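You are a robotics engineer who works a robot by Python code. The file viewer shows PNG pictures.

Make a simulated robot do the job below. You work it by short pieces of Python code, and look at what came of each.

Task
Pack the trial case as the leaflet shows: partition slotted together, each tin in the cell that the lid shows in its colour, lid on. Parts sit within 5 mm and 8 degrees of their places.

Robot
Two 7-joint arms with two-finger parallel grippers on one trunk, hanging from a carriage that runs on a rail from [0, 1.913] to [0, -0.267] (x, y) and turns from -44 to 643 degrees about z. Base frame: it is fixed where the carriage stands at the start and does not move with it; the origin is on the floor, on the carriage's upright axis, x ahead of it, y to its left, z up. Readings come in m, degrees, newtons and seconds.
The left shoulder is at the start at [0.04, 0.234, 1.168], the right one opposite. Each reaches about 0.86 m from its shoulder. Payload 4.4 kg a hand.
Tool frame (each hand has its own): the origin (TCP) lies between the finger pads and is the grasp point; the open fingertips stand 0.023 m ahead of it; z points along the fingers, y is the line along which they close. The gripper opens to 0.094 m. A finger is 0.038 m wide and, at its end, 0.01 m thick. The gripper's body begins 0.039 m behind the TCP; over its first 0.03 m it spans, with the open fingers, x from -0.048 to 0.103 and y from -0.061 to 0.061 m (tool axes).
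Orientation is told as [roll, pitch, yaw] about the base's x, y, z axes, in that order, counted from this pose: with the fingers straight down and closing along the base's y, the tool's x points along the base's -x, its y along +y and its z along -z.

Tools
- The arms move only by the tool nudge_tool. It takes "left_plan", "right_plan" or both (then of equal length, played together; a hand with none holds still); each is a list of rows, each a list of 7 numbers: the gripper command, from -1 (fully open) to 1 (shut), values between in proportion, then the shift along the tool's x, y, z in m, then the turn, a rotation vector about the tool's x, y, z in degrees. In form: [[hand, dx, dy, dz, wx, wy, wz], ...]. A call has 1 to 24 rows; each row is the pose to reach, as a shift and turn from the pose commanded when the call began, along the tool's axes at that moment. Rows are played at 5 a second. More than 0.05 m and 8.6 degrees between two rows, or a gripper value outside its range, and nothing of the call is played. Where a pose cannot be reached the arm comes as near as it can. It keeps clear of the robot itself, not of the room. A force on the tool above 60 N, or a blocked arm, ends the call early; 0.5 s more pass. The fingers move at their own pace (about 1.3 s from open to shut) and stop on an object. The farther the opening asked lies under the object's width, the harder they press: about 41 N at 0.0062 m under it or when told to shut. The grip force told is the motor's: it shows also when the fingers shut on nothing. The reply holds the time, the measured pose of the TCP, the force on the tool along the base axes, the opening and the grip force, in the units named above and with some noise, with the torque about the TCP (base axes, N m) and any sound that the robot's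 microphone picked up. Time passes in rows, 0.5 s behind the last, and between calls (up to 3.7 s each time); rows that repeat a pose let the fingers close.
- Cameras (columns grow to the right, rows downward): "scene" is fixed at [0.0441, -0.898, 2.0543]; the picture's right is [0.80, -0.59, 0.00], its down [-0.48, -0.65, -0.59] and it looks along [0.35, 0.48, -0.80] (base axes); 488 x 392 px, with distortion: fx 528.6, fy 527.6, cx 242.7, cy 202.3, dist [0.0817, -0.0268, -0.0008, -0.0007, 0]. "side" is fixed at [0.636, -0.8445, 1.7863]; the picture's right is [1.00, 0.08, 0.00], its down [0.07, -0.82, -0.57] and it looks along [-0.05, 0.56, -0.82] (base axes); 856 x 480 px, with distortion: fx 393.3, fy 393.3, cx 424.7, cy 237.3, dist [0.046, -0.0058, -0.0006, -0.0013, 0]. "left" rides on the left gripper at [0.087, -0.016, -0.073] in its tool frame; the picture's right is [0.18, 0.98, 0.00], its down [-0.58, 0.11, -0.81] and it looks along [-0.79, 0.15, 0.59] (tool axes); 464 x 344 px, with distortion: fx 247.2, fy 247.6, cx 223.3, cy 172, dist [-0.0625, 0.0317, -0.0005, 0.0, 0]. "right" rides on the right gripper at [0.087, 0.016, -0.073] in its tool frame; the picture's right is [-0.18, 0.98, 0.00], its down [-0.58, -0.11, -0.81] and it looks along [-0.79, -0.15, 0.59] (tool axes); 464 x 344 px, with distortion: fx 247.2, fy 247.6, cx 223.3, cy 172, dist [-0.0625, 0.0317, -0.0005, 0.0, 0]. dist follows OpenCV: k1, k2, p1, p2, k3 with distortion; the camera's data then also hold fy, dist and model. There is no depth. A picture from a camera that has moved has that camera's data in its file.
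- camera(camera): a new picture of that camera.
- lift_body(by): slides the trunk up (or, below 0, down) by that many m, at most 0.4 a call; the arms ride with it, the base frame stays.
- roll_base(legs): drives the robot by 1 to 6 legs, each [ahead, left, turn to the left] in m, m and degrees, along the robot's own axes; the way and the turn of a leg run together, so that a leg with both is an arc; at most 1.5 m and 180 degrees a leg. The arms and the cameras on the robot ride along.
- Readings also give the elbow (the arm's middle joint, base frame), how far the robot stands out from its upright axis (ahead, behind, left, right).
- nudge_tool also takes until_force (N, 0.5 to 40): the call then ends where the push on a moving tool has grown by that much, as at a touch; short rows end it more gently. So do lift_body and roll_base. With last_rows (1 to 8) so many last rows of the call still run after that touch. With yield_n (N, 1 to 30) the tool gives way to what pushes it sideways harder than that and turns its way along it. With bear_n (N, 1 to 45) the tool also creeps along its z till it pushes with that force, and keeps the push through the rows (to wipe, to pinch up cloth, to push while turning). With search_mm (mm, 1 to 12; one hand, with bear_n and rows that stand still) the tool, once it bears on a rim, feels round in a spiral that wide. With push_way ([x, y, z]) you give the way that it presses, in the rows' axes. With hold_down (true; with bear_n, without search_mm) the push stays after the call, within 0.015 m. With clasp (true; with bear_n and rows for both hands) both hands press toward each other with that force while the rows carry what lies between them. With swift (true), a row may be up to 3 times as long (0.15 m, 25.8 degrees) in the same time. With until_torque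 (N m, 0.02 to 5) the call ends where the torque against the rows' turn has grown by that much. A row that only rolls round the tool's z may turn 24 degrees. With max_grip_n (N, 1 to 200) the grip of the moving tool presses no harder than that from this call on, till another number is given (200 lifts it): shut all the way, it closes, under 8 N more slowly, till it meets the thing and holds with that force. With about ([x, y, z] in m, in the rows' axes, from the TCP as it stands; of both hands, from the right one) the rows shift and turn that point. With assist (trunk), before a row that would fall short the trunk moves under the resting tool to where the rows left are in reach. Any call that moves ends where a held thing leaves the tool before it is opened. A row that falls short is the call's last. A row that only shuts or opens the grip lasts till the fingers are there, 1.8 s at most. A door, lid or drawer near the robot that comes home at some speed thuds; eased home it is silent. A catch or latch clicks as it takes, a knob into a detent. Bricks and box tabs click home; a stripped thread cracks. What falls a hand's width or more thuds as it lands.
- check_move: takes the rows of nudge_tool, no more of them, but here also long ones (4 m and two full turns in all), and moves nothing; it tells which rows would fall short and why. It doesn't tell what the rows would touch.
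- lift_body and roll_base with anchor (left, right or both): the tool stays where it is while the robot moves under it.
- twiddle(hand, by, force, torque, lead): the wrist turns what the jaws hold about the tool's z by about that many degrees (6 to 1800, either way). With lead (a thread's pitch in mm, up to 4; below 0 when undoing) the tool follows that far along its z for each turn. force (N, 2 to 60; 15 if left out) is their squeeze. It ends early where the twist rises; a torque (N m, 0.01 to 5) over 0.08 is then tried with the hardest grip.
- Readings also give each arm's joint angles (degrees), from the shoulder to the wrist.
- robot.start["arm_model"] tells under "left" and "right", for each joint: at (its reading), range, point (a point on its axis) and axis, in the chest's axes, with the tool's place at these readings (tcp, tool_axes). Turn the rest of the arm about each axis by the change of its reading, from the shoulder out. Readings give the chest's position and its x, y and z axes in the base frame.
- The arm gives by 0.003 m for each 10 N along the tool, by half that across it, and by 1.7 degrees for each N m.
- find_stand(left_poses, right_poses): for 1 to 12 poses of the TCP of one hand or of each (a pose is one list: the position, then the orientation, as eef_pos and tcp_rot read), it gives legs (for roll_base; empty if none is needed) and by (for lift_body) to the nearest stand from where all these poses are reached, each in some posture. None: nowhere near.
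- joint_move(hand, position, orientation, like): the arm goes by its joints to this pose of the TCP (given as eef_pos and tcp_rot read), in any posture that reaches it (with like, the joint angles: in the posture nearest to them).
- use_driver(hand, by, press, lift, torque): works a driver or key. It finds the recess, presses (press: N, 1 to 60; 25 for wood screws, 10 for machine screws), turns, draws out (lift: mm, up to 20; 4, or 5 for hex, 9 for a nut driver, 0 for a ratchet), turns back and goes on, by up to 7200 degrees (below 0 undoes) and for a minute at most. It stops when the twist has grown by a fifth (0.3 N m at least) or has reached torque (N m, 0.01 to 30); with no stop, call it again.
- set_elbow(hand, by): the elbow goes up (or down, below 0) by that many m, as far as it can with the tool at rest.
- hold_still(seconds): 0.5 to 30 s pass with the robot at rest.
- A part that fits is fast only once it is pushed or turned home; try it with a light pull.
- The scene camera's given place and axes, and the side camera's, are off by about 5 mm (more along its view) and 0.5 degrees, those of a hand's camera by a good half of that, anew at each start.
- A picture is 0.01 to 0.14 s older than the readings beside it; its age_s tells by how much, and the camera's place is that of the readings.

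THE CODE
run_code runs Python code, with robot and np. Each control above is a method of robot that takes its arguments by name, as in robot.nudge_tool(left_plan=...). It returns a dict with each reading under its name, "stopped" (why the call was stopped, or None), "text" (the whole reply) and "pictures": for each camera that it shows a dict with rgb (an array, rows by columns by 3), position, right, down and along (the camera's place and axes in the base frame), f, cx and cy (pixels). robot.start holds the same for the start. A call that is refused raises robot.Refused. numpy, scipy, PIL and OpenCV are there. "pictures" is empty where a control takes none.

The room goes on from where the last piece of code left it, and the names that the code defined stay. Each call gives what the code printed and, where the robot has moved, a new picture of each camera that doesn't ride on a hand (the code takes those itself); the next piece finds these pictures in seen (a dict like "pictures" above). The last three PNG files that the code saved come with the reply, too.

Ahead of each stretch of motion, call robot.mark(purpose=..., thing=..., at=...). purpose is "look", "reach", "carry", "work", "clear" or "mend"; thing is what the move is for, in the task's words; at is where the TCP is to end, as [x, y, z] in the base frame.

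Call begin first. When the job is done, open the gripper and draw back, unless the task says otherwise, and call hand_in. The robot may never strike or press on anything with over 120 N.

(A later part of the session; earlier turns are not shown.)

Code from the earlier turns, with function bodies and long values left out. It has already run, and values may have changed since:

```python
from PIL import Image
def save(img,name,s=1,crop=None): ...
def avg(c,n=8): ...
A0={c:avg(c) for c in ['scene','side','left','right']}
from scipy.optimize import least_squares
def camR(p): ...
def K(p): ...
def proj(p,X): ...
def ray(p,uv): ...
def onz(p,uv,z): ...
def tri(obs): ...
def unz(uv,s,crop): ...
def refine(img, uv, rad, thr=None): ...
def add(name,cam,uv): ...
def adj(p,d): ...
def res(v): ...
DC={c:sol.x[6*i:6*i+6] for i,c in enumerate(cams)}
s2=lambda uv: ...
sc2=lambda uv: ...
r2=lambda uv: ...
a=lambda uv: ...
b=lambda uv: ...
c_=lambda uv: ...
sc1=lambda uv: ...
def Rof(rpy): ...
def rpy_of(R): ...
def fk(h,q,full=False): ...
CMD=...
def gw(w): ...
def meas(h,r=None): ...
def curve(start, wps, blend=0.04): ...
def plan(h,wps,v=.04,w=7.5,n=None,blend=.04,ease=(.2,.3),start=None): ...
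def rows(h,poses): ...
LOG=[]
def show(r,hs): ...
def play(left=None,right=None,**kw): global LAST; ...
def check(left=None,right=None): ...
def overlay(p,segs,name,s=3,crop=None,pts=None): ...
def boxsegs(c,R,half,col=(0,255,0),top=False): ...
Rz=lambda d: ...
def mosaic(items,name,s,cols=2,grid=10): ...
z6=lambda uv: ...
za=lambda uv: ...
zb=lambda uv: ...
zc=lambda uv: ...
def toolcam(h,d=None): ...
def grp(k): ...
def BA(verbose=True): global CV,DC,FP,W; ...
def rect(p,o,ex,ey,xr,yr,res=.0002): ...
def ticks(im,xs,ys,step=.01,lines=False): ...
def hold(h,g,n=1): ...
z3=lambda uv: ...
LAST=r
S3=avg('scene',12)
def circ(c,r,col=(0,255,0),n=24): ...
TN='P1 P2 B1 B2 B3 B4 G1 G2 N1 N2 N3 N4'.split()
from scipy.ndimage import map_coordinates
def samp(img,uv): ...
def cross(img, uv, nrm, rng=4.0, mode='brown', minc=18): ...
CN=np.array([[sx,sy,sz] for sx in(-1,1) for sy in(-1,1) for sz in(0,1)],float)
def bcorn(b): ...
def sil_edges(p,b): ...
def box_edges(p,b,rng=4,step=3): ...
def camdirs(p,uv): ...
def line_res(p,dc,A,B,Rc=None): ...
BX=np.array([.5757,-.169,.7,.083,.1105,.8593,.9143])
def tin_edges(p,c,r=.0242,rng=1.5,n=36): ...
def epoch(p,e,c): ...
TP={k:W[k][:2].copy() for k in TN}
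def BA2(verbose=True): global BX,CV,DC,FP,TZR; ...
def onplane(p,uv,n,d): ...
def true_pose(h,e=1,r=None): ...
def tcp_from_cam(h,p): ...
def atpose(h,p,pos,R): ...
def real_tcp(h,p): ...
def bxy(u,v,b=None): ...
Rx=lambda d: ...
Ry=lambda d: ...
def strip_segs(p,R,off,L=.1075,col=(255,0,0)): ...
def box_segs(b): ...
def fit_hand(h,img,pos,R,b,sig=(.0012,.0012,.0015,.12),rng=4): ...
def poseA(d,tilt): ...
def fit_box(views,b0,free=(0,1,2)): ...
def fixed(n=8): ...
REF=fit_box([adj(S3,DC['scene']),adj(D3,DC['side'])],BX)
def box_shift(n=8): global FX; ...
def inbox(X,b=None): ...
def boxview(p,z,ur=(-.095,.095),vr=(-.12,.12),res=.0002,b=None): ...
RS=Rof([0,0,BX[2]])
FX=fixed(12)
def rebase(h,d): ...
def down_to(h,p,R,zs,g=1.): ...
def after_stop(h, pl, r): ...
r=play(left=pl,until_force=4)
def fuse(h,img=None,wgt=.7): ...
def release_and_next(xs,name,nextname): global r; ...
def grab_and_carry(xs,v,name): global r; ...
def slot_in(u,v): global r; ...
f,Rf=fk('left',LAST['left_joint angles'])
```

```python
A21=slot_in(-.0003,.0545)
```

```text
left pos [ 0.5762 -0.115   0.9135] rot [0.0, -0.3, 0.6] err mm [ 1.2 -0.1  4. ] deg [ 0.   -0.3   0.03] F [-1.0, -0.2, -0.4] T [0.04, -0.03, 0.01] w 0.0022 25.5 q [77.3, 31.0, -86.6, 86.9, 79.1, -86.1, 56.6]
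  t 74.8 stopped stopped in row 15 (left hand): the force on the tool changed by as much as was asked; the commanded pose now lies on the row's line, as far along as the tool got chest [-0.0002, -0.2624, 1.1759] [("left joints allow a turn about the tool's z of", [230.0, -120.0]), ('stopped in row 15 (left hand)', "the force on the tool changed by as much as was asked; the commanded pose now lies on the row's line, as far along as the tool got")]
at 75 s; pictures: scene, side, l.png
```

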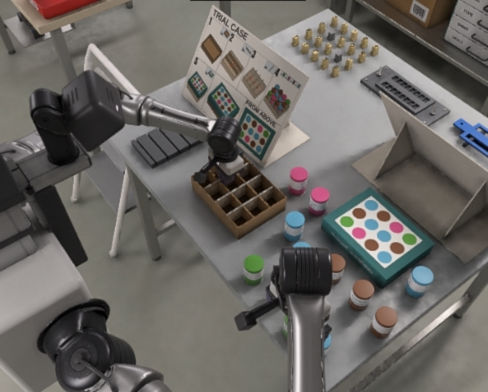

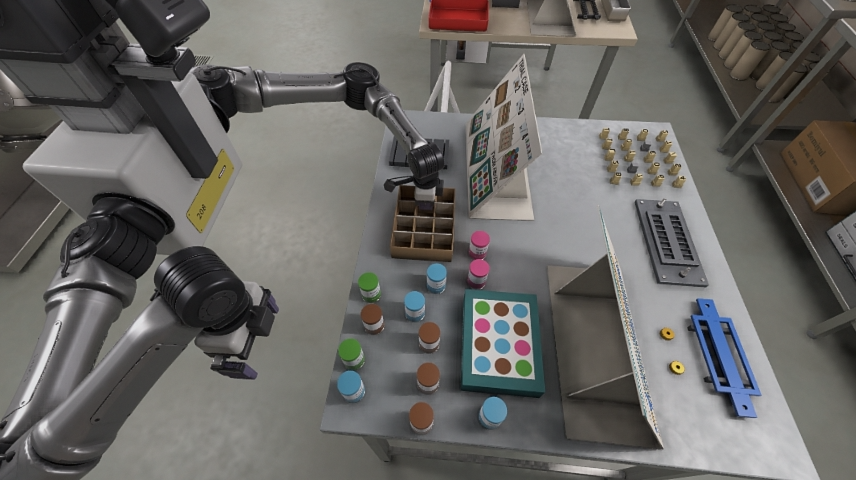

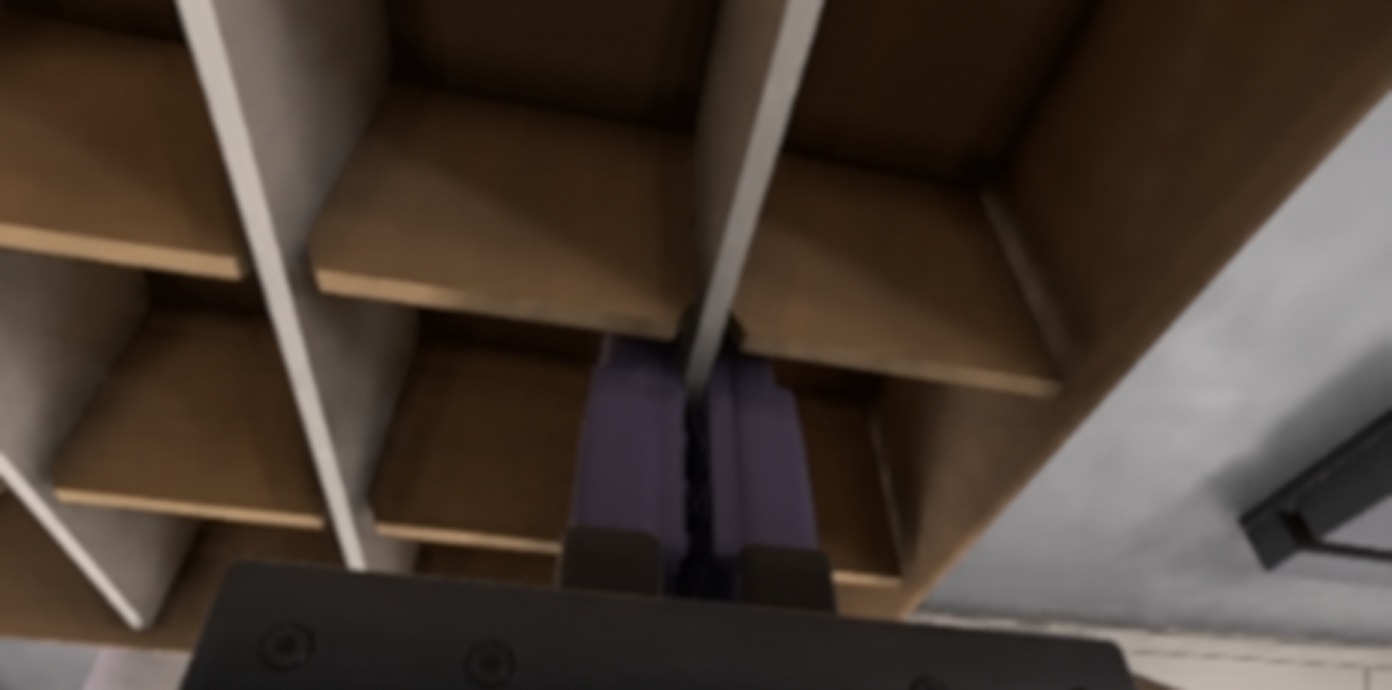

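```python
print('ladder top',tri([(FX[0],np.array([90.,46.])),(FX[1],np.array([447.,63.]))]))
release_and_next(None,'third short partition strip',None)
BASE=np.array([0,-.2635,0.]); HEAD=0.
def pre(p,a=20): return BASE+Rz(-a)@(np.array(p)-BASE)
f,Rf=fk('right',LAST['right_joint angles']); print('right fk',f+[0,-.2635,LAST['chest position'][2]],rpy_of(Rf),LAST['right_eef_pos'],CMD['right'][0])
CMD['right'][0]=(np.array(LAST['right_eef_pos'])+f+[0,-.2635,LAST['chest position'][2]])/2
pr_=pre([*TP['G1'],1.01]); 
plr=plan('right',[(pr_,Rof([0,0,-110]),gw(.068))],w=8.4,ease=(.12,.15))
pll=plan('left',[([.57,-.09,1.02],RS,gw(.018)),([.56,.05,1.06],RS,gw(.018))],n=len(plr))
check(left=pll,right=plr)
robot.mark(purpose='reach',thing='first green tin',at=[float(TP['G1'][0]),float(TP['G1'][1]),.944])
r=play(left=pll,right=plr)
FX=fixed(10); d=fit_box(FX,BX)[:3]-REF[:3]; print('box shift',d)
r=robot.roll_base(legs=[[0,0,20]]); LAST=r; print(r['text'])
B5=avg('right',8); save(B5,'r.png',3,(0,0,464,230))
```

```text
ladder top (array([0.5959, 0.7992, 0.7775]), [array([0. , 0.3]), array([ 0.1, -0.2])])
left pos [ 0.5774 -0.114   0.9652] rot [-0.1, 0.3, 0.6] err mm [2.4 0.9 1.7] deg [-0.1   0.3   0.03] F [0.3, -0.3, 0.3] T [0.0, -0.01, -0.01] w 0.0182 0.1 q [80.9, 31.5, -83.9, 88.4, 82.5, -91.1, 57.0]
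  t 76.4 stopped None chest [-0.0002, -0.2625, 1.1759] [("left joints allow a turn about the tool's z of", [230.0, -110.0])]
hand offset mm [ 0.5212 -0.2549  1.3492] deg [-0.0002  0.0009 -0.0113] sd [1.7898 0.8166 1.3131] [(55, np.float64(0.01)), (30, np.float64(-0.03))]
right fk [ 0.3525 -0.6432  1.2035] [ 0.0642 -0.0023 -0.1372] [0.3542, -0.6433, 1.2034] [ 0.3526 -0.642   1.2028]
15 rows: every row is in reach
left pos [0.5605 0.0525 1.0588] rot [-0.1, 0.3, 0.7] err mm [ 0.5  2.5 -1.2] deg [-0.1   0.3   0.13] F [0.0, -0.5, 0.4] T [-0.02, -0.01, -0.02] w 0.0182 0.0 q [87.6, 50.7, -78.9, 92.5, 89.2, -99.5, 42.1]
right pos [ 0.3862 -0.544   1.0087] rot [-0.2, 0.0, -110.0] err mm [-0.  -0.2 -1.3] deg [0.07 0.19 0.  ] F [-0.9, 0.1, 0.1] T [-0.01, 0.0, 0.0] w 0.0679 0.1 q [91.2, 65.8, -92.0, 131.0, -90.0, 89.0, -4.8]
  t 80.5 stopped None chest [0.0, -0.2642, 1.1745] [("left joints allow a turn about the tool's z of", [210.0, -130.0]), ("right joints allow a turn about the tool's z of", [170.0, -160.0])]
box shift [ 0.002   0.0011 -0.1409]
time_s: 82.0
left_eef_pos: [0.4202, 0.2234, 1.0591]
left_tcp_rot: [-0.2, 0.2, 20.5]
left_wrist_force: [0.0, 0.4, 0.0]
left_torque: [0.0, 0.01, -0.01]
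left_grip_width: 0.0182
left_grasp_force: 0.1
left_joint angles: [87.6, 50.7, -78.8, 92.5, 89.2, -99.5, 42.1]
left_elbow: [0.1128, 0.311, 1.1693]
right_eef_pos: [0.4591, -0.3965, 1.0085]
right_tcp_rot: [-0.2, -0.1, -90.0]
right_wrist_force: [-0.2, 0.5, 0.1]
right_torque: [0.02, 0.01, -0.02]
right_grip_width: 0.0679
right_grasp_force: 0.1
right_joint angles: [91.2, 65.8, -92.0, 131.0, -90.0, 89.1, -4.8]
right_elbow: [0.4011, -0.7183, 1.1739]
trunk travel left (down, up): [-0.631, 0.139]
robot x, y, heading: [0.0042, -0.2646, 19.8]
stands out: [0.617, 0.094, 0.581, 0.63]
chest position: [0.0, -0.2643, 1.1745]
chest axes: [[0.94, 0.3411, 0.0], [-0.3411, 0.94, -0.0001], [0.0, 0.0001, 1.0]]
at 82 s; pictures: scene, side, a.png, r.png
```

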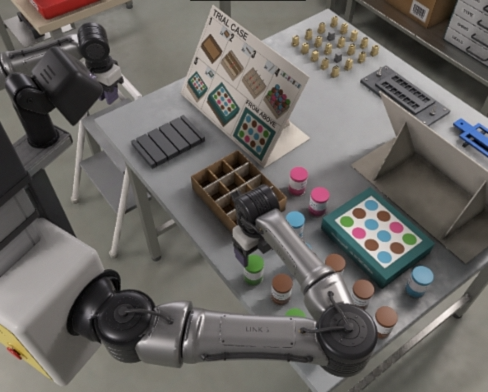

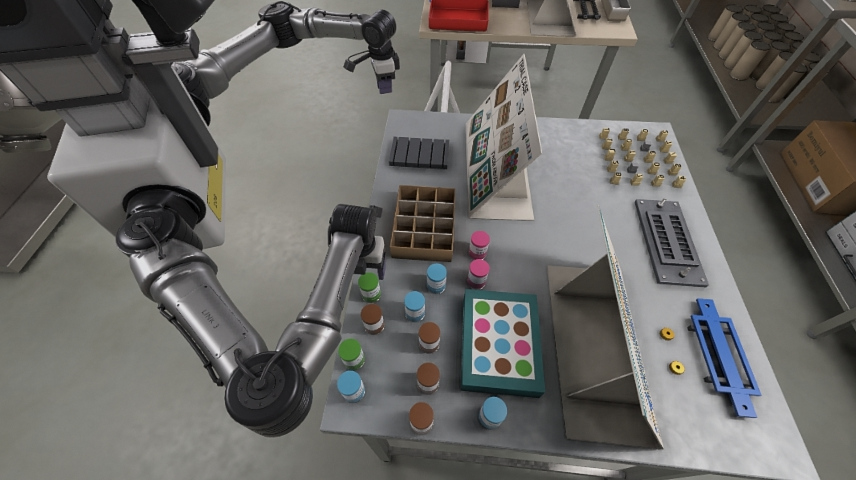

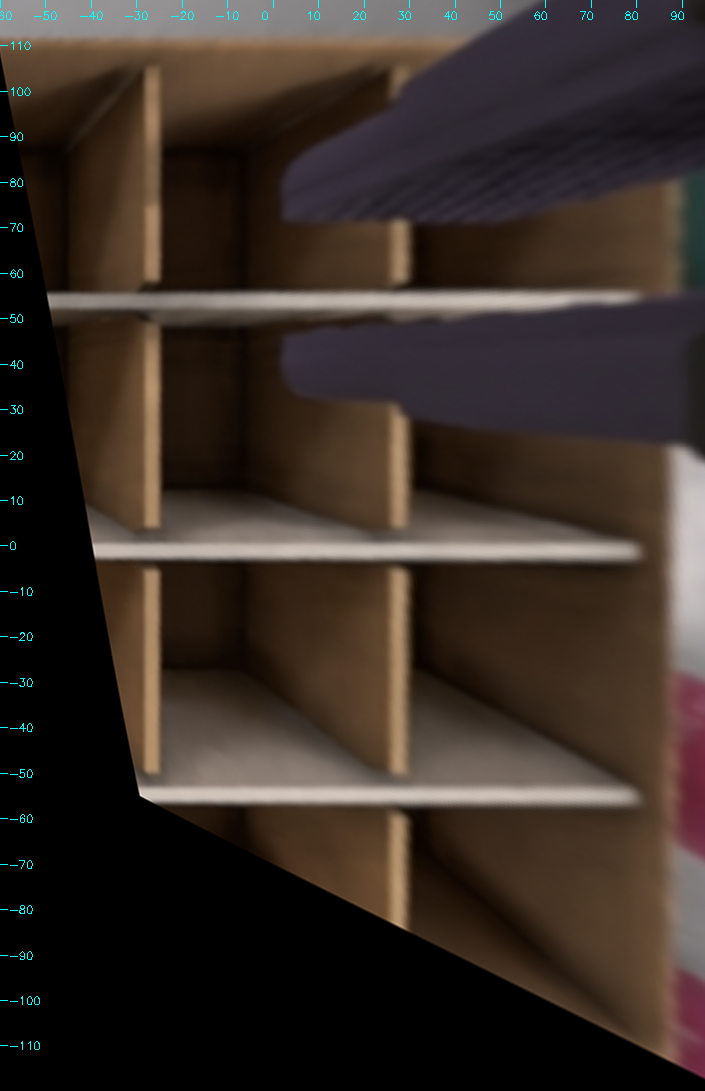

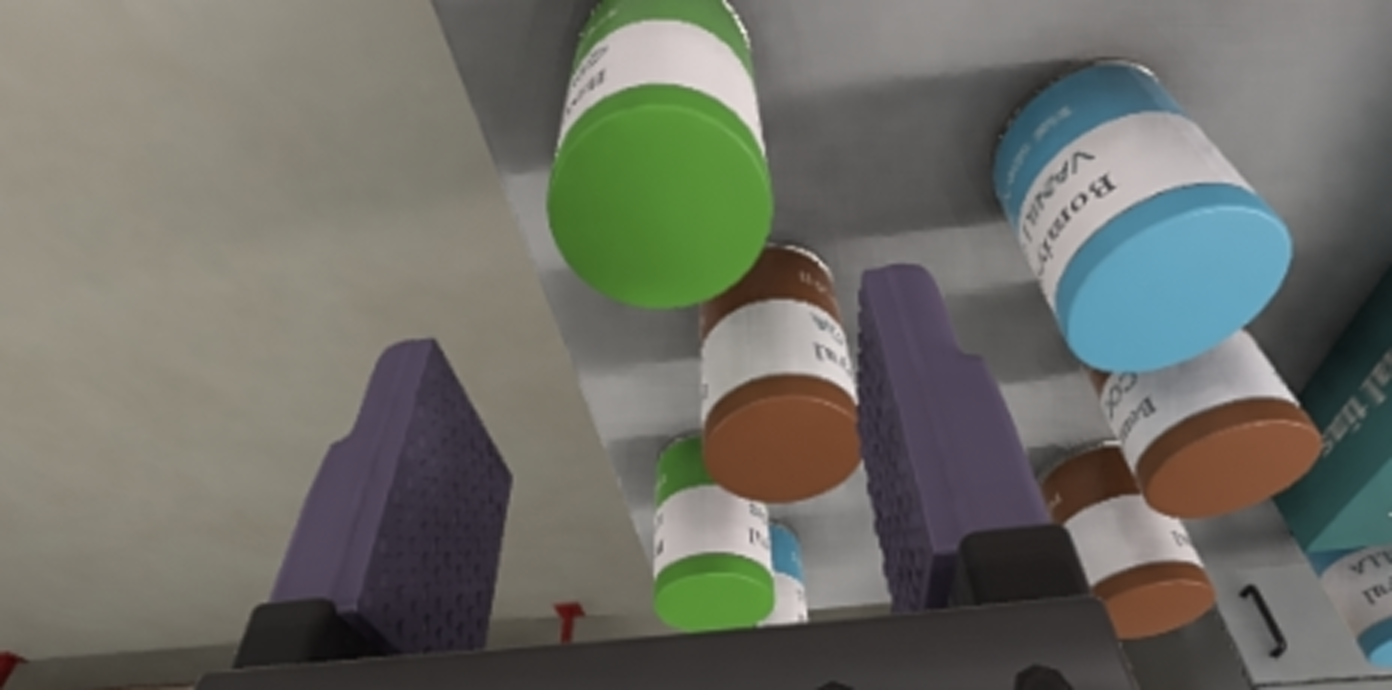

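```python
FX2=fixed(12)
for nm,p in [('scene old',adj(S3,DC['scene'])),('scene new',FX[0]),('side old',adj(A0['side'],DC['side'])),('side new',FX2[1])]:
    print(nm,[(tuple(CN[i].astype(int)),tuple(CN[j].astype(int)),len(e),round(float(np.median(line_res(p,camdirs(p,e),bcorn(BX)[i],bcorn(BX)[j]))),2)) for i,j,e in box_edges(p,BX)].__repr__().replace('np.int64',''))
ims=[boxview(p,.9125,(-.1,.1),(-.13,.13),.0003) for p in [adj(A0['side'],DC['side']),FX2[1],adj(S3,DC['scene']),FX[0]]]
Image.fromarray(np.vstack([np.hstack(ims[:2]),np.hstack(ims[2:])])).save('a.png')
```

```text
scene old [(((-1), (1), (0)), ((-1), (-1), (0)), 21, -0.12), (((-1), (1), (1)), ((-1), (1), (0)), 4, -0.03), (((1), (-1), (0)), ((-1), (-1), (0)), 16, 0.63), (((1), (-1), (1)), ((1), (-1), (0)), 4, 0.12), (((1), (1), (1)), ((-1), (1), (1)), 14, 0.03), (((1), (1), (1)), ((1), (-1), (1)), 18, 0.04)]
scene new [(((-1), (1), (0)), ((-1), (-1), (0)), 21, -0.75), (((-1), (1), (1)), ((-1), (1), (0)), 4, -0.63), (((1), (-1), (0)), ((-1), (-1), (0)), 16, 0.9), (((1), (-1), (1)), ((1), (-1), (0)), 4, -0.08), (((1), (1), (1)), ((-1), (1), (1)), 17, 0.52), (((1), (1), (1)), ((1), (-1), (1)), 18, -0.79)]
side old [(((-1), (-1), (1)), ((-1), (-1), (0)), 4, 0.09), (((-1), (1), (1)), ((-1), (-1), (1)), 19, 0.22), (((1), (-1), (0)), ((-1), (-1), (0)), 13, 0.23), (((1), (-1), (1)), ((1), (-1), (0)), 4, 0.03), (((1), (1), (1)), ((-1), (1), (1)), 17, 0.08), (((1), (1), (1)), ((1), (-1), (1)), 19, -0.62)]
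side new [(((-1), (-1), (1)), ((-1), (-1), (0)), 3, -0.37), (((-1), (1), (1)), ((-1), (-1), (1)), 17, -0.13), (((1), (-1), (0)), ((-1), (-1), (0)), 13, 0.56), (((1), (-1), (1)), ((1), (-1), (0)), 3, -0.78), (((1), (1), (1)), ((-1), (1), (1)), 17, 0.27), (((1), (1), (1)), ((1), (-1), (1)), 17, -1.38)]
at 82 s; pictures: a.png
```

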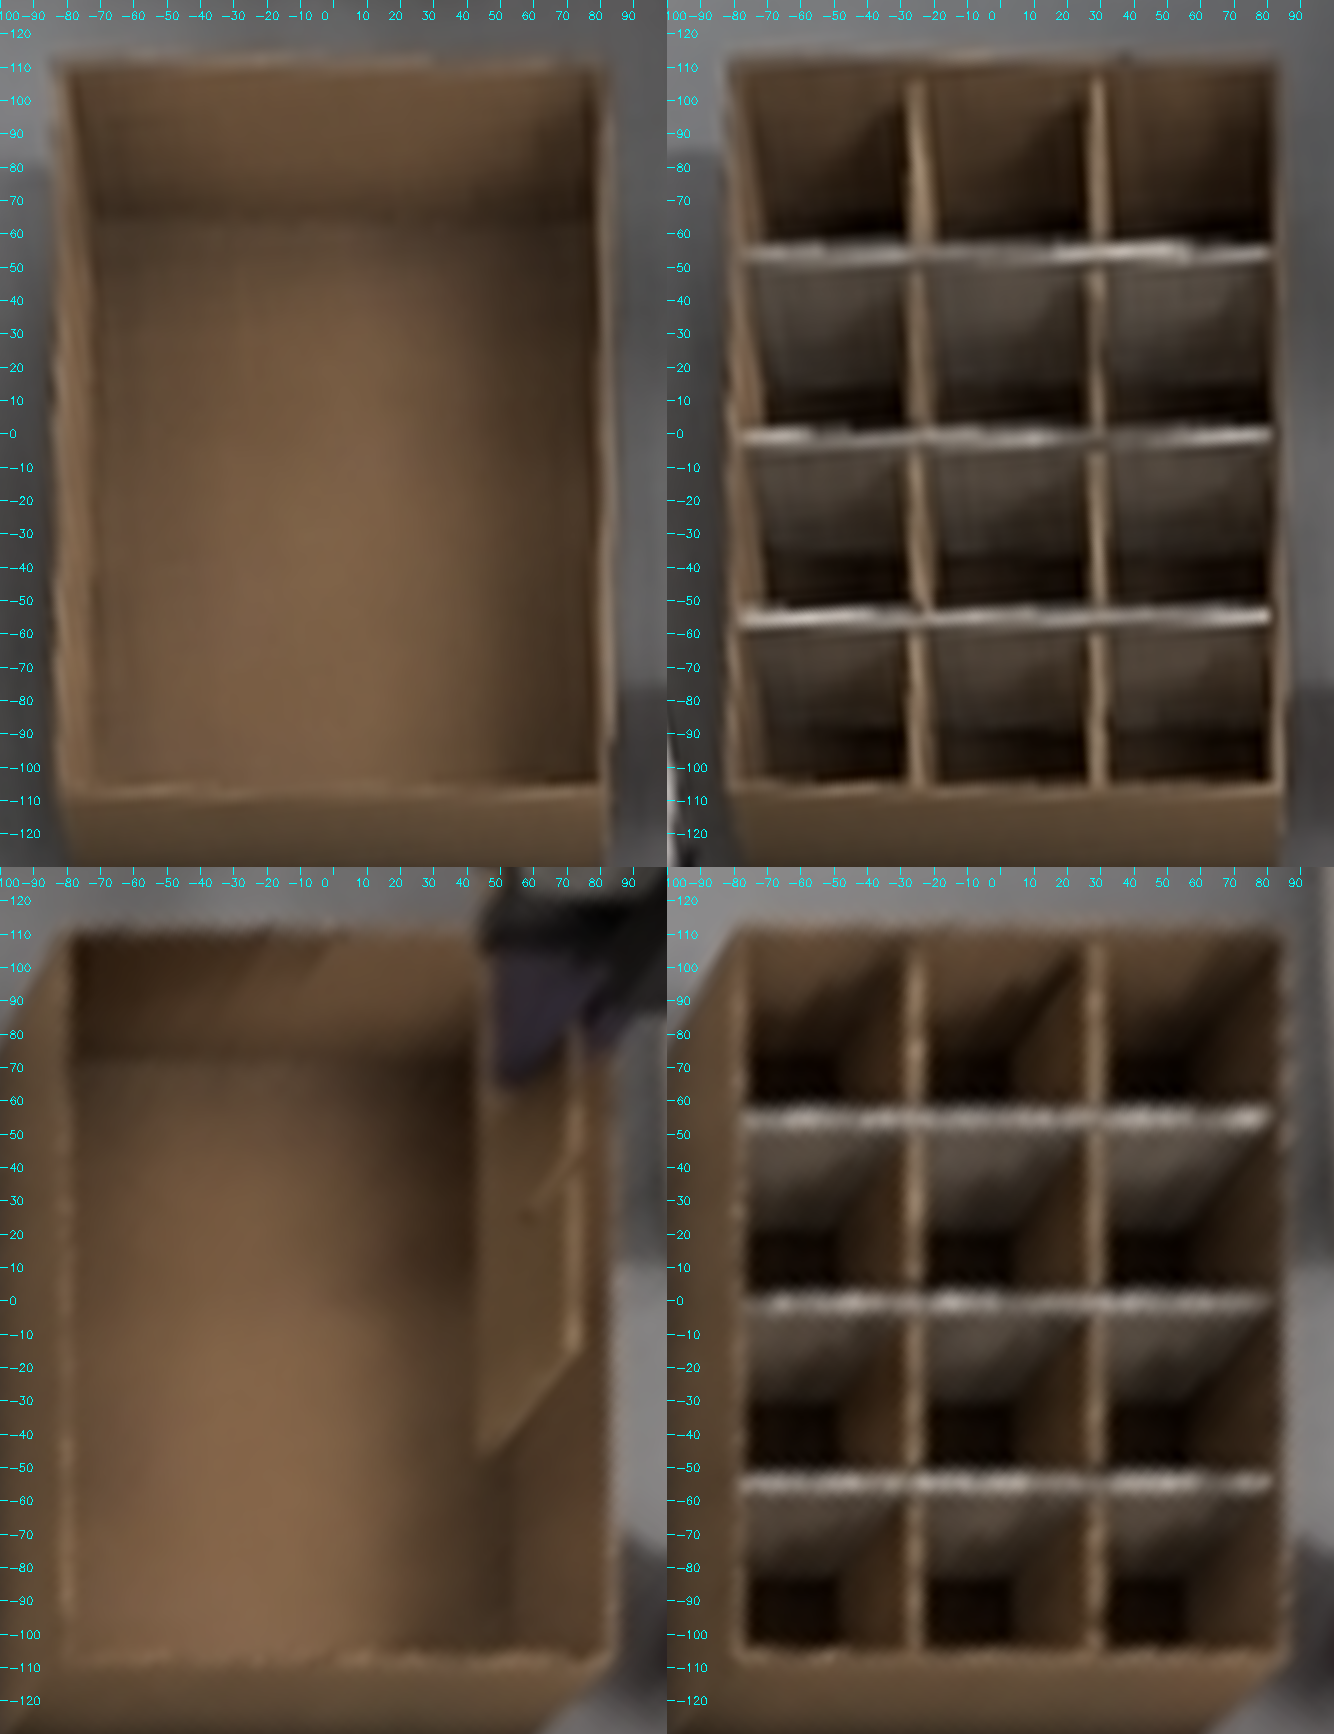

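```python
BX0=BX.copy(); BX[:3]=[.5777,-.1684,.45]
HEAD=19.95
def fkw(h,r=None):
    r=r or LAST; f,Rf=fk(h,r[h+'_joint angles']); Q=Rz(HEAD); return BASE+Q@f+[0,0,r['chest position'][2]],Q@Rf
for h in CMD:
    CMD[h]=[BASE+Rz(HEAD)@(CMD[h][0]-BASE),Rz(HEAD)@CMD[h][1]]
    print(h,CMD[h][0],fkw(h)[0],rpy_of(fkw(h)[1]),LAST[h+'_eef_pos'])
pos,Rr=fkw('right'); pb=adj(atpose('right',B5,pos,Rr),DC['right'])
def fit_circle(p,c,z,r=.0242,rng=3,free_r=False):
    e=tin_edges(p,np.r_[c[:2],z],r,rng,72); Y=onz(p,e,z)[:,:2]
    s=least_squares(lambda v:np.r_[(np.linalg.norm(Y-v[:2],axis=1)-v[2])/.0002,(v[2]-r)/(.01 if free_r else .00001)],np.r_[c[:2],r],loss='cauchy',x_scale=.001)
    return s.x,len(Y),np.median(abs(s.fun))*.2
for t in ['G1','N1','G2','B2','N2']:
    for z in (.9315,.9335):
        x,n,e=fit_circle(pb,TP[t],z,rng=5,free_r=True); print(t,z,np.round((x[:2]-TP[t])*1000,2),round(x[2]*1000,2),n,round(e,2))
sg=[]
for t in TN: sg+=circ([*TP[t],.933],.0242)+circ([*TP[t],.8595],.0242,(255,0,0))
overlay(pb,sg,'r.png',4,(150,0,464,220))
```

```text
left [0.4194 0.2223 1.06  ] [0.4203 0.2237 1.0602] [-0.1759  0.2903 20.4423] [0.4202, 0.2234, 1.0591]
right [ 0.4587 -0.3952  1.01  ] [ 0.4589 -0.3957  1.0094] [ -0.2291  -0.0918 -90.0716] [0.4591, -0.3965, 1.0085]
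G1 0.9315 [-0.99 -1.03] 24.75 38 0.04
G1 0.9335 [-0.74  0.17] 24.41 38 0.04
N1 0.9315 [-0.99 -2.77] 24.55 37 0.09
N1 0.9335 [-1.05 -0.57] 24.11 37 0.11
G2 0.9315 [-1.52 -4.75] 24.51 37 1.0
G2 0.9335 [-1.1  -1.29] 24.13 37 1.59
B2 0.9315 [ 0.73 -2.31] 24.67 38 0.06
B2 0.9335 [-0.6  -0.56] 24.31 37 0.05
N2 0.9315 [ 1.85 -3.36] 24.7 37 0.14
N2 0.9335 [ 0.02 -0.63] 24.27 37 0.13
at 82 s; pictures: r.png
```

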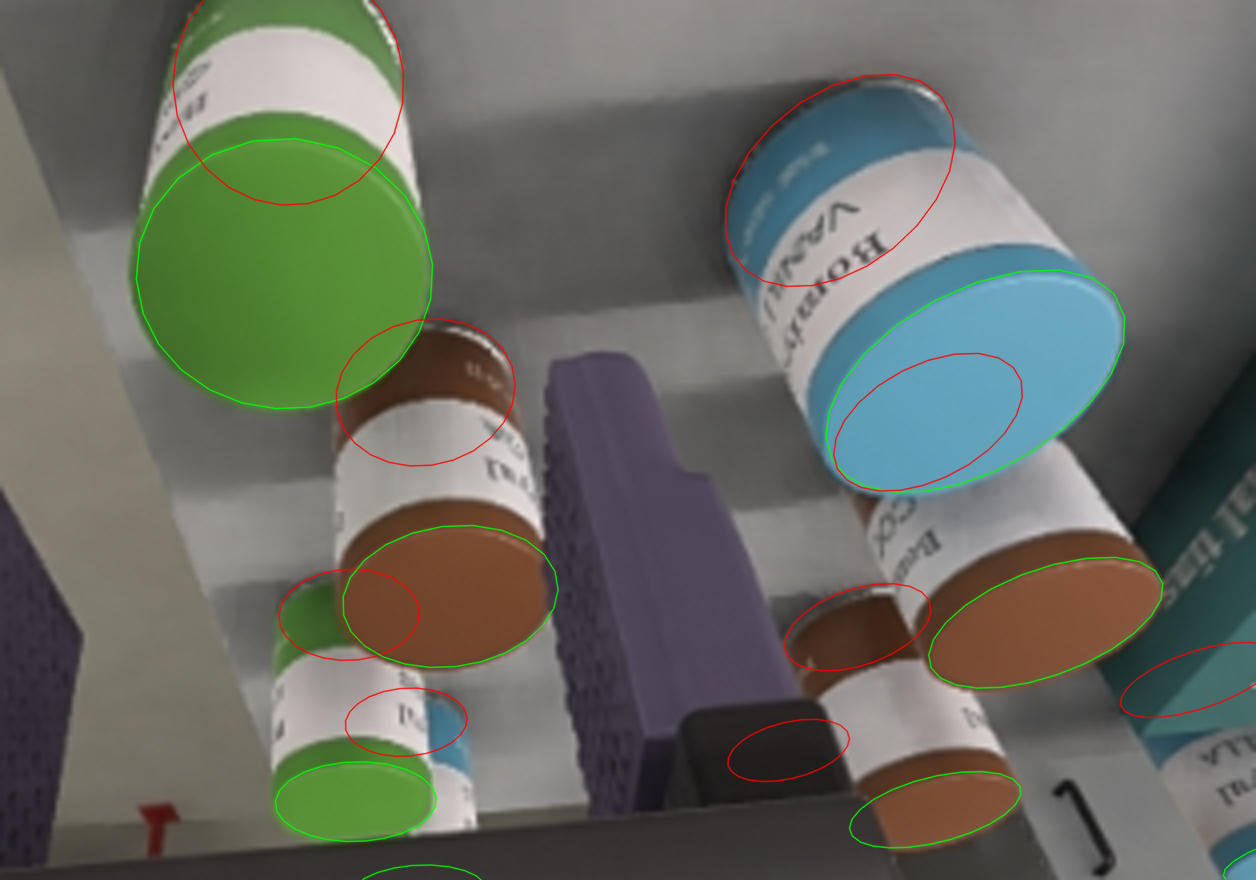

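```python
GOFF=np.array([.0004,0.])   # grid centre in the box frame
CU=[-.0547,0,.0547]; CVv=[.0817,.0272,-.0272,-.0817]
def cell(rw,c):
    return bxy(CU[c]+GOFF[0]*(1 if c==1 else .5),CVv[rw]+GOFF[1]*(1 if rw in(1,2) else .5))
def sync(h,wz=.6):
    p,R=fkw(h); rd=np.array(LAST[h+'_eef_pos']); est=.8*p+.2*rd; est[2]=.5*p[2]+.5*rd[2]
    d=est-CMD[h][0]; CMD[h][0]=CMD[h][0]+d*[.8,.8,wz]; print('sync',h,np.round(d*1000,1))
ZG=.944; ZC=1.042; OPEN=gw(.066)
def grip_and_carry(t,rw,c,name,yaw=-90,zg=ZG,zh=None):
    global r,HV
    G=CMD['right'][0].copy(); Rg=CMD['right'][1]
    r=play(right=[(G,Rg,gw(.056)),(G,Rg,1.)],max_grip_n=18)
    if not .044<r['right_grip_width']<.051: print('GRIP?'); return
    Rp=Rof([0,0,yaw+BX[2]]); T=cell(rw,c); zh=zh or zg-.8595+.9225; zc=zg+.098
    robot.mark(purpose='carry',thing=name,at=[T[0],T[1],zg+.0025])
    pl=plan('right',[(np.r_[G[:2],zc],Rg,1.),(np.r_[T[:2],zc],Rp,1.),(np.r_[T[:2],zh],Rp,1.)],v=.04,blend=[.022,.014],ease=(.25,.4),w=8.2)
    r=play(right=pl); sync('right')
    HV=avg('right',6); return HV
def descend_to(t,name,yaw=-90,zg=ZG):
    global r
    G=np.r_[TP[t],zg]; Rg=Rof([0,0,yaw])
    robot.mark(purpose='reach',thing=name,at=G.tolist())
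    r=play(right=plan('right',[(G,Rg,OPEN)],v=.025,ease=(.3,.5))); sync('right')
sync('right')
TP['G1']=TP['G1']+[-.0006,.0002]
descend_to('G1','first green tin')
B6=avg('right',6)
grip_and_carry('G1',3,2,'first green tin')
save(HV,'r.png',3,(0,0,464,230))
ph=adj(atpose('right',HV,*CMD['right']),DC['right'])
Image.fromarray(boxview(ph,.912,(-.095,.095),(-.12,.0),.0002)).save('a.png')
```

```text
sync right [ 0.2 -0.7 -1.1]
right pos [ 0.4579 -0.3947  0.9435] rot [-0.3, -0.1, -89.9] err mm [-0.3 -0.1 -0.5] deg [-0.1  0.3  0.1] F [-0.3, -0.5, -0.1] T [0.02, -0.01, -0.04] w 0.0666 0.2 q [83.5, 65.0, -95.4, 130.0, -99.1, 83.3, -4.4]
  t 83.3 stopped None chest [0.0, -0.2642, 1.1745] [("right joints allow a turn about the tool's z of", [170.0, -160.0])]
sync right [-1.  -0.2  0. ]
right pos [ 0.4579 -0.3947  0.9435] rot [-0.3, -0.1, -89.9] err mm [ 0.5  0.  -0.5] deg [-0.1  0.3  0.1] F [-1.3, -0.2, 0.4] T [0.01, 0.06, 0.03] w 0.048 15.2 q [83.5, 65.0, -95.4, 130.0, -99.1, 83.3, -4.4]
  t 84.9 stopped None chest [0.0, -0.2642, 1.1745] [('left_mean force', [-0.1, 0.0, 0.18]), ('right_mean force', [-0.03, 0.15, 0.12]), ("right joints allow a turn about the tool's z of", [170.0, -160.0])]
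right pos [ 0.6335 -0.2494  1.0064] rot [-0.1, -0.2, -89.6] err mm [ 0.3  0.3 -0.6] deg [-0.2   0.1  -0.05] F [0.3, -0.3, -1.5] T [-0.02, 0.02, 0.02] w 0.0479 15.1 q [89.8, 35.5, -90.8, 84.1, -89.9, 89.3, -21.9]
  t 87.7 stopped None chest [-0.0004, -0.263, 1.1746] [("right joints allow a turn about the tool's z of", [190.0, -150.0])]
sync right [ 0.8  0.3 -0.9]
at 88 s; pictures: scene, side, r.png, a.png
```

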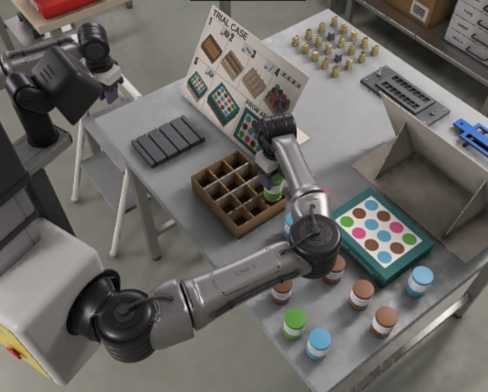

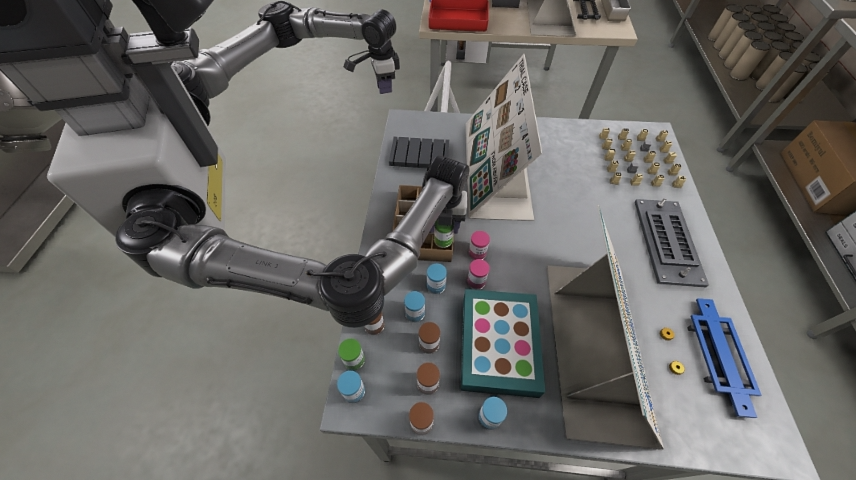

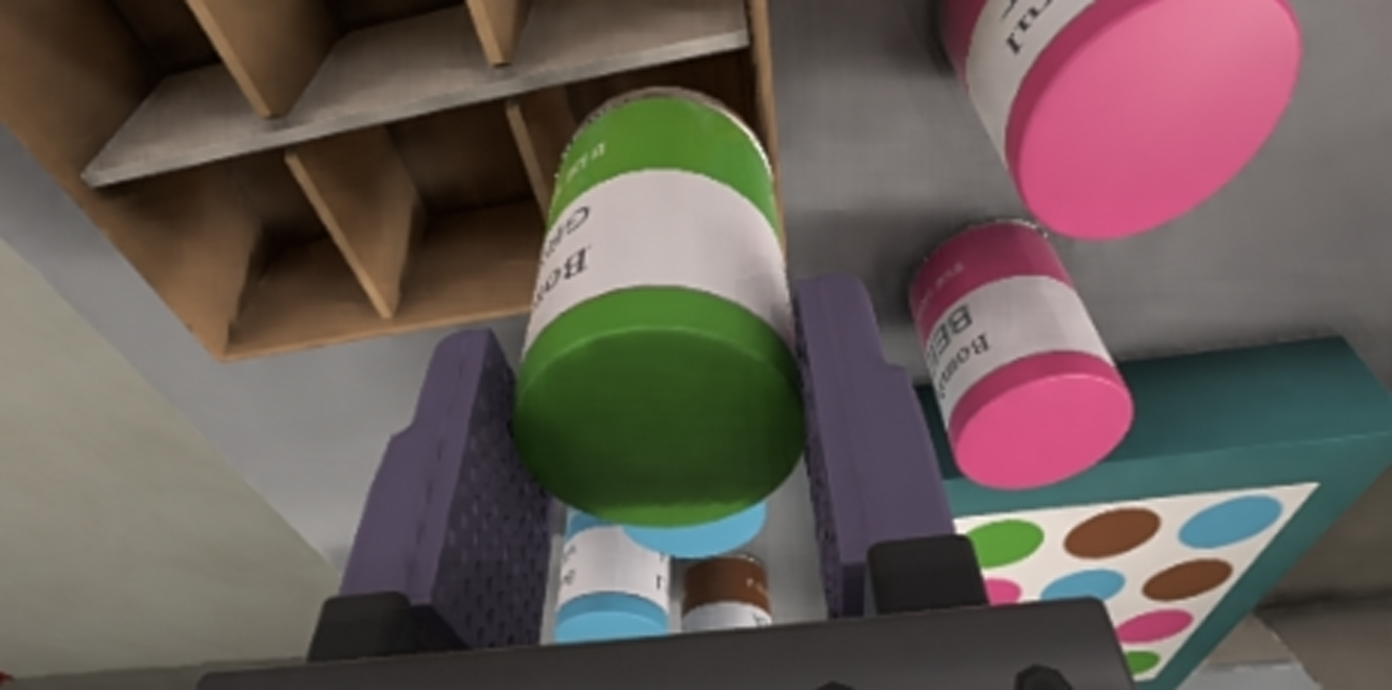

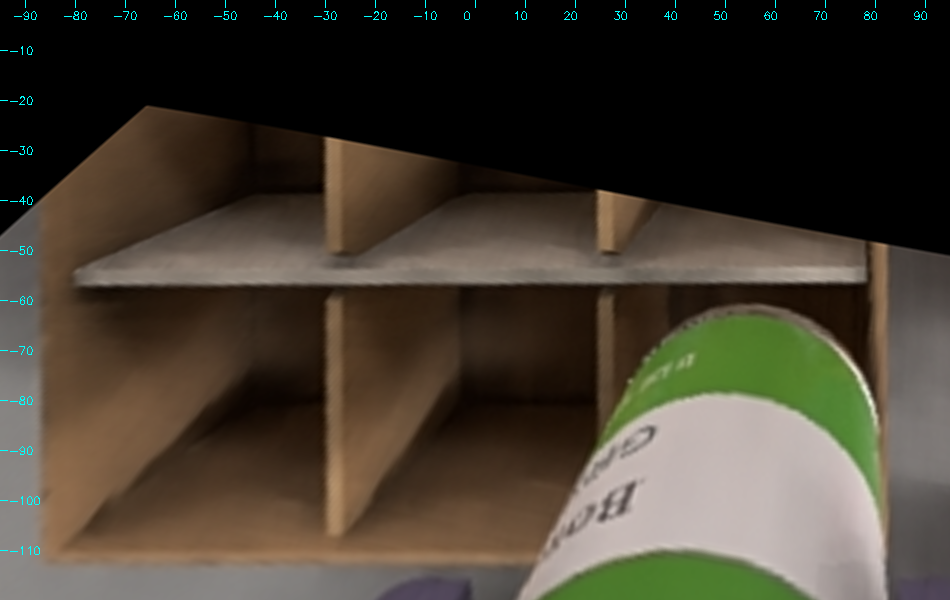

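```python
TR=toolcam('right',DC['right'])
def arc_pts(img,xt,z,r,a0,a1,rng=5,n=30):
    t=np.radians(np.linspace(a0,a1,n)); f=lambda t:proj(TR,np.c_[xt+r*np.cos(t),r*np.sin(t),0*t+z])
    uv=f(t); tg=f(t+.01)-uv; nn=np.c_[tg[:,1],-tg[:,0]]; nn/=np.linalg.norm(nn,axis=1)[:,None]
    return cross(img['rgb'],uv,nn,rng,'any',20)
def arc_fit(img,xt,z,r,a0,a1,rng=5):
    for it in range(2):
        e=arc_pts(img,xt,z,r,a0,a1,rng if it==0 else 2); Y=onplane(TR,e,[0,0,1],z)[:,:2]
        s=least_squares(lambda v:(np.linalg.norm(Y-v,axis=1)-r)/.00015,[xt,0],loss='cauchy',x_scale=.001); xt=s.x[0]
    return s.x,len(Y),np.median(abs(s.fun))*.15
for nm,uv in dict(bottom=(655,87),lab_lo=(665,169),lab_hi=(668,286),top_near=(665,326),top_far=(665,526)).items():
    d=ray(TR,z3(uv))[0]; x=.024 if nm!='top_far' else -.024; t=(x-TR['position'][0])/d[0]; print(nm,(TR['position']+t*d)*1000)
print(arc_fit(HV,0,.0105,.0242,130,230), arc_fit(HV,0,.0845,.024,-50,50))
sg=circ([0,0,.0105],.0242,n=48)+circ([0,0,.0845],.024,(255,0,0),n=48)
overlay(dict(TR,rgb=HV['rgb']),sg,'r.png',6,(150,10,290,190))
```

```text
bottom [24.      3.0152 85.9829]
lab_lo [24.      5.2716 53.0165]
lab_hi [24.      5.9126 19.672 ]
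top_near [24.      5.516  10.7425]
top_far [-24.      -3.7762  11.4747]
(array([0.0009, 0.    ]), 30, np.float64(0.0684845890398765)) (array([0.0009, 0.0003]), 30, np.float64(0.08496020716329372))
at 88 s; pictures: r.png
```

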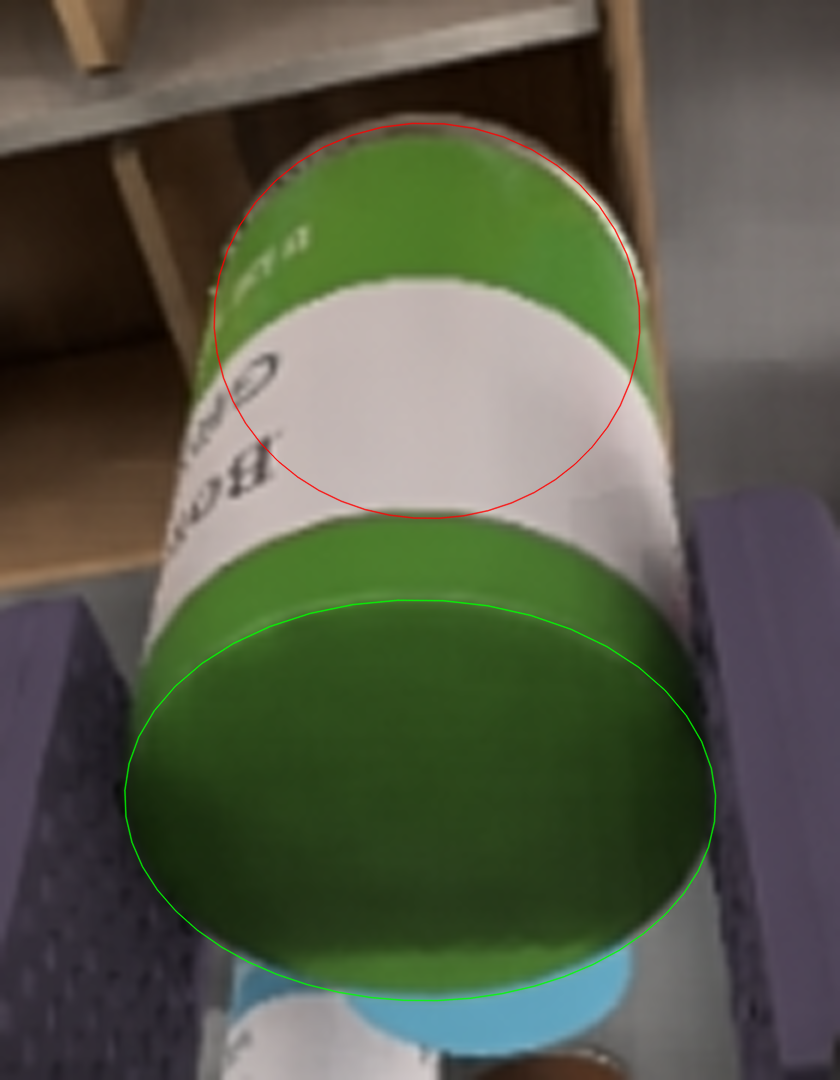

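```python
PITCH=.0544; PLACED={}
H2=None
def tin_in_hand(img,zt0=.0105):
    global H2
    arcs=[(0,.0242,130,230),(.074,.024,-50,50)]+([(H2,.024,-45,45)] if H2 else [])
    v=np.array([0.,0,zt0])
    for it,rng in enumerate((6,2)):
        E=[(dz,r_,arc_pts(img,v[0],v[2]+dz,r_,a0,a1,rng if dz!=.074 else min(rng,3))) for dz,r_,a0,a1 in arcs]
        def res(x):
            out=[[(x[2]-zt0)/.002,x[1]/.0005]]
            for dz,r_,e in E:
                if len(e): out.append((np.linalg.norm(onplane(TR,e,[0,0,1],x[2]+dz)[:,:2]-x[:2],axis=1)-r_)/(.0006 if dz==.074 else .0003))
            return np.concatenate(out)
        s=least_squares(res,v,loss='cauchy',x_scale=.001); v=s.x
    print('tin in hand mm',np.round(v*1000,2),[len(e) for _,_,e in E],'med',round(np.median(abs(s.fun)),2)); return v
hs=np.linspace(.036,.046,101); e=arc_pts(HV,.0009,.0515,.024,-45,45,4)
H2=hs[np.argmin([abs(np.median(np.linalg.norm(onplane(TR,e,[0,0,1],.0105+h)[:,:2]-[.0009,.0002],axis=1)-.024)) for h in hs])]; print('H2',H2)
def cyl_hit(o,X,c,r_,z0,z1):
    t=np.linspace(.02,.995,120); Pp=o+(X[:,None,:]-o)*t[None,:,None]
    return ((np.linalg.norm(Pp[...,:2]-c[:2],axis=2)<r_)&(Pp[...,2]>z0)&(Pp[...,2]<z1)).any(1)
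def hidden(p,X,pos,R,tin,w=.048):
    o=p['position']; m=np.zeros(len(X),bool)
    if tin is not None: m|=cyl_hit(o,X,pos+R@[tin[0],0,0],.028,pos[2]-tin[2]-.077,pos[2]-tin[2]+.003)
    for (rw,c) in PLACED: m|=cyl_hit(o,X,cell(rw,c),.028,.91,.939)
    t=np.linspace(.02,.995,120); Q=((o+(X[:,None,:]-o)*t[None,:,None])-pos)@R
    m|=((abs(Q[...,0])<.023)&(abs(Q[...,1])>w/2-.003)&(abs(Q[...,1])<w/2+.018)&(Q[...,2]<.027)).any(1)
    m|=((abs(Q[...,0])<.03)&(abs(Q[...,1])<.065)&(Q[...,2]<-.03)).any(1)
    uv=proj(p,X); Y=(X-o)@camR(p).T
    return m|(Y[:,2]<.02)|(np.hypot(Y[:,0],Y[:,1])>1.15*Y[:,2])|(uv[:,0]<7)|(uv[:,0]>456)|(uv[:,1]<7)|(uv[:,1]>200)
def fit_grid(h,img,tin=None,w=.048,show=True,cellrc=None):
    pos,R=CMD[h]; v=np.zeros(6)   # hand dx dy dz, box yaw, grid du dv
    def geo(v):
        b=BX.copy(); b[2]+=v[3]*100; return adj(atpose(h,img,pos+v[:3],R),DC[h]),b
    cam=inbox(geo(v)[0]['position'])[0]; lines=[]
    for u in(-.5,.5): s=np.sign(u*PITCH-cam[0]); lines.append((0,u*PITCH+s*.0015,s,.912,True))
    for q in(-1,0,1): s=np.sign(q*PITCH-cam[1]); lines.append((1,q*PITCH+s*.0015,s,.912,True))
    for ax in(0,1):
        for s in(-1,1):
            if s*cam[ax]<BX[3+ax]-.002: lines.append((ax,s*BX[3+ax],s,BX[6],False))
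    def lpts(L,b,v,t):
        ax,c,s,z,isg=L; c=c+((GOFF[ax]+v[4+ax]) if isg else 0); U=np.zeros((len(t),3)); U[:,ax]=c; U[:,1-ax]=t; U[:,2]=z; return U@Rz(b[2]).T+[b[0],b[1],0]
    for it,rng in enumerate((5,2)):
        p,b=geo(v); E=[]
        for L in lines:
            ax,c,s,z,isg=L; hl=BX[4-ax]-.007; t=np.arange(-hl,hl,.002)
            if isg: t=t[np.min(abs(t[:,None]-(np.array([-1,0,1.]) if ax==0 else np.array([-.5,.5]))*PITCH),1)>.007]
            X=lpts(L,b,v,t); ok=~hidden(p,X,pos+v[:3],R,tin,w); X=X[ok]
            if len(X)<3: continue
            uv=proj(p,X); tg=proj(p,X+Rz(b[2])[:,1-ax]*.001)-uv; n=np.c_[tg[:,1],-tg[:,0]]; n/=np.linalg.norm(n,axis=1)[:,None]
            n*=np.sign(np.sum(n*(proj(p,X+s*Rz(b[2])[:,ax]*.001)-uv),1))[:,None]
            if isg:
                g=img['rgb'].astype(np.float32).mean(2); tt=np.arange(-rng-2,rng+2.01,.2); e=[]
                for a,nn in zip(uv,n):
                    Pp=a+tt[:,None]*nn; pr=map_coordinates(g,[Pp[:,1],Pp[:,0]],order=1,mode='nearest'); d=pr[:-10]-pr[10:]; j=np.argmax(d)
                    if d[j]>15 and 0<j<len(d)-1:
                        k=np.arange(max(j-4,0),min(j+5,len(d))); wv=np.clip(d[k]-.6*d[j],0,None); e.append(a+nn*np.sum(tt[k+5]*wv)/wv.sum())
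                e=np.array(e).reshape(-1,2)
            else: e=cross(img['rgb'],uv,n,rng)
            if len(e)>=3: E.append((L,e,camdirs(p,e)))
        def res(v,rep=False):
            p,b=geo(v); out=[v/[.002,.002,.001,.002,.0006,.0006]]
            for L,e,dc in E:
                A,B=lpts(L,b,v,np.array([-.1,.1])); rr=line_res(p,dc,A,B); out.append(rr/.35)
                if rep: print('   line',L[0],round(L[1]*1000,1),len(e),'res px',np.round(np.median(rr),2),np.round(np.median(abs(rr-np.median(rr))),2))
            out[0]=out[0]*3; return np.concatenate(out)
        v=least_squares(res,v,loss='soft_l1',x_scale=.001).x
    res(v,True); p,b=geo(v); print('hand offset',np.round(v[:3]*1000,2),'box yaw',round(b[2],2),'grid',np.round((GOFF+v[4:])*1000,2))
    g=GOFF+v[4:]; ub=[-BX[3]+.0022,g[0]-PITCH/2-.0015,g[0]-PITCH/2+.0015,g[0]+PITCH/2-.0015,g[0]+PITCH/2+.0015,BX[3]-.0022]
    vb=[BX[4]-.002]+[g[1]+q*PITCH+s*.0015 for q in(1,0,-1) for s in(1,-1)]+[-BX[4]+.002]
    out=None
    if cellrc:
        rw,c=cellrc; cc=bxy((ub[2*c]+ub[2*c+1])/2,(vb[2*rw]+vb[2*rw+1])/2,b); tb=pos+v[:3]+R@[tin[0],tin[1],tin[2]+.074]
        out=np.r_[(cc-tb)[:2],0]; print('correction mm',np.round(out[:2]*1000,2),'tin bottom z',round(tb[2],4))
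    if show:
        sg=[(*lpts(L,b,v,np.array([-1,1])*BX[4-L[0]]),(0,255,255)) for L in lines]
        if cellrc: sg+=circ(tb,.024,(255,0,0),48)+circ(tb+[0,0,.074],.0242,(255,0,0),48)
        overlay(p,sg,'g.png',2.6,(0,0,464,200))
    return v,out
tin=tin_in_hand(HV); v,corr=fit_grid('right',HV,tin,cellrc=(3,2))
```

```text
H2 0.041999999999999996
tin in hand mm [ 0.88  0.12 10.52] [30, 30, 30] med 0.17
   line 0 -28.7 29 res px -0.02 0.06
   line 0 25.7 11 res px 0.01 0.03
   line 1 -55.9 54 res px 0.01 0.06
   line 0 -82.9 30 res px 0.02 0.04
   line 0 82.9 11 res px -0.01 0.05
   line 1 -109.5 22 res px -0.04 0.04
hand offset [0.79 0.51 0.35] box yaw 0.62 grid [-0.73 -0.44]
correction mm [-1.82 -1.69] tin bottom z 0.9223
at 88 s; pictures: g.png
```

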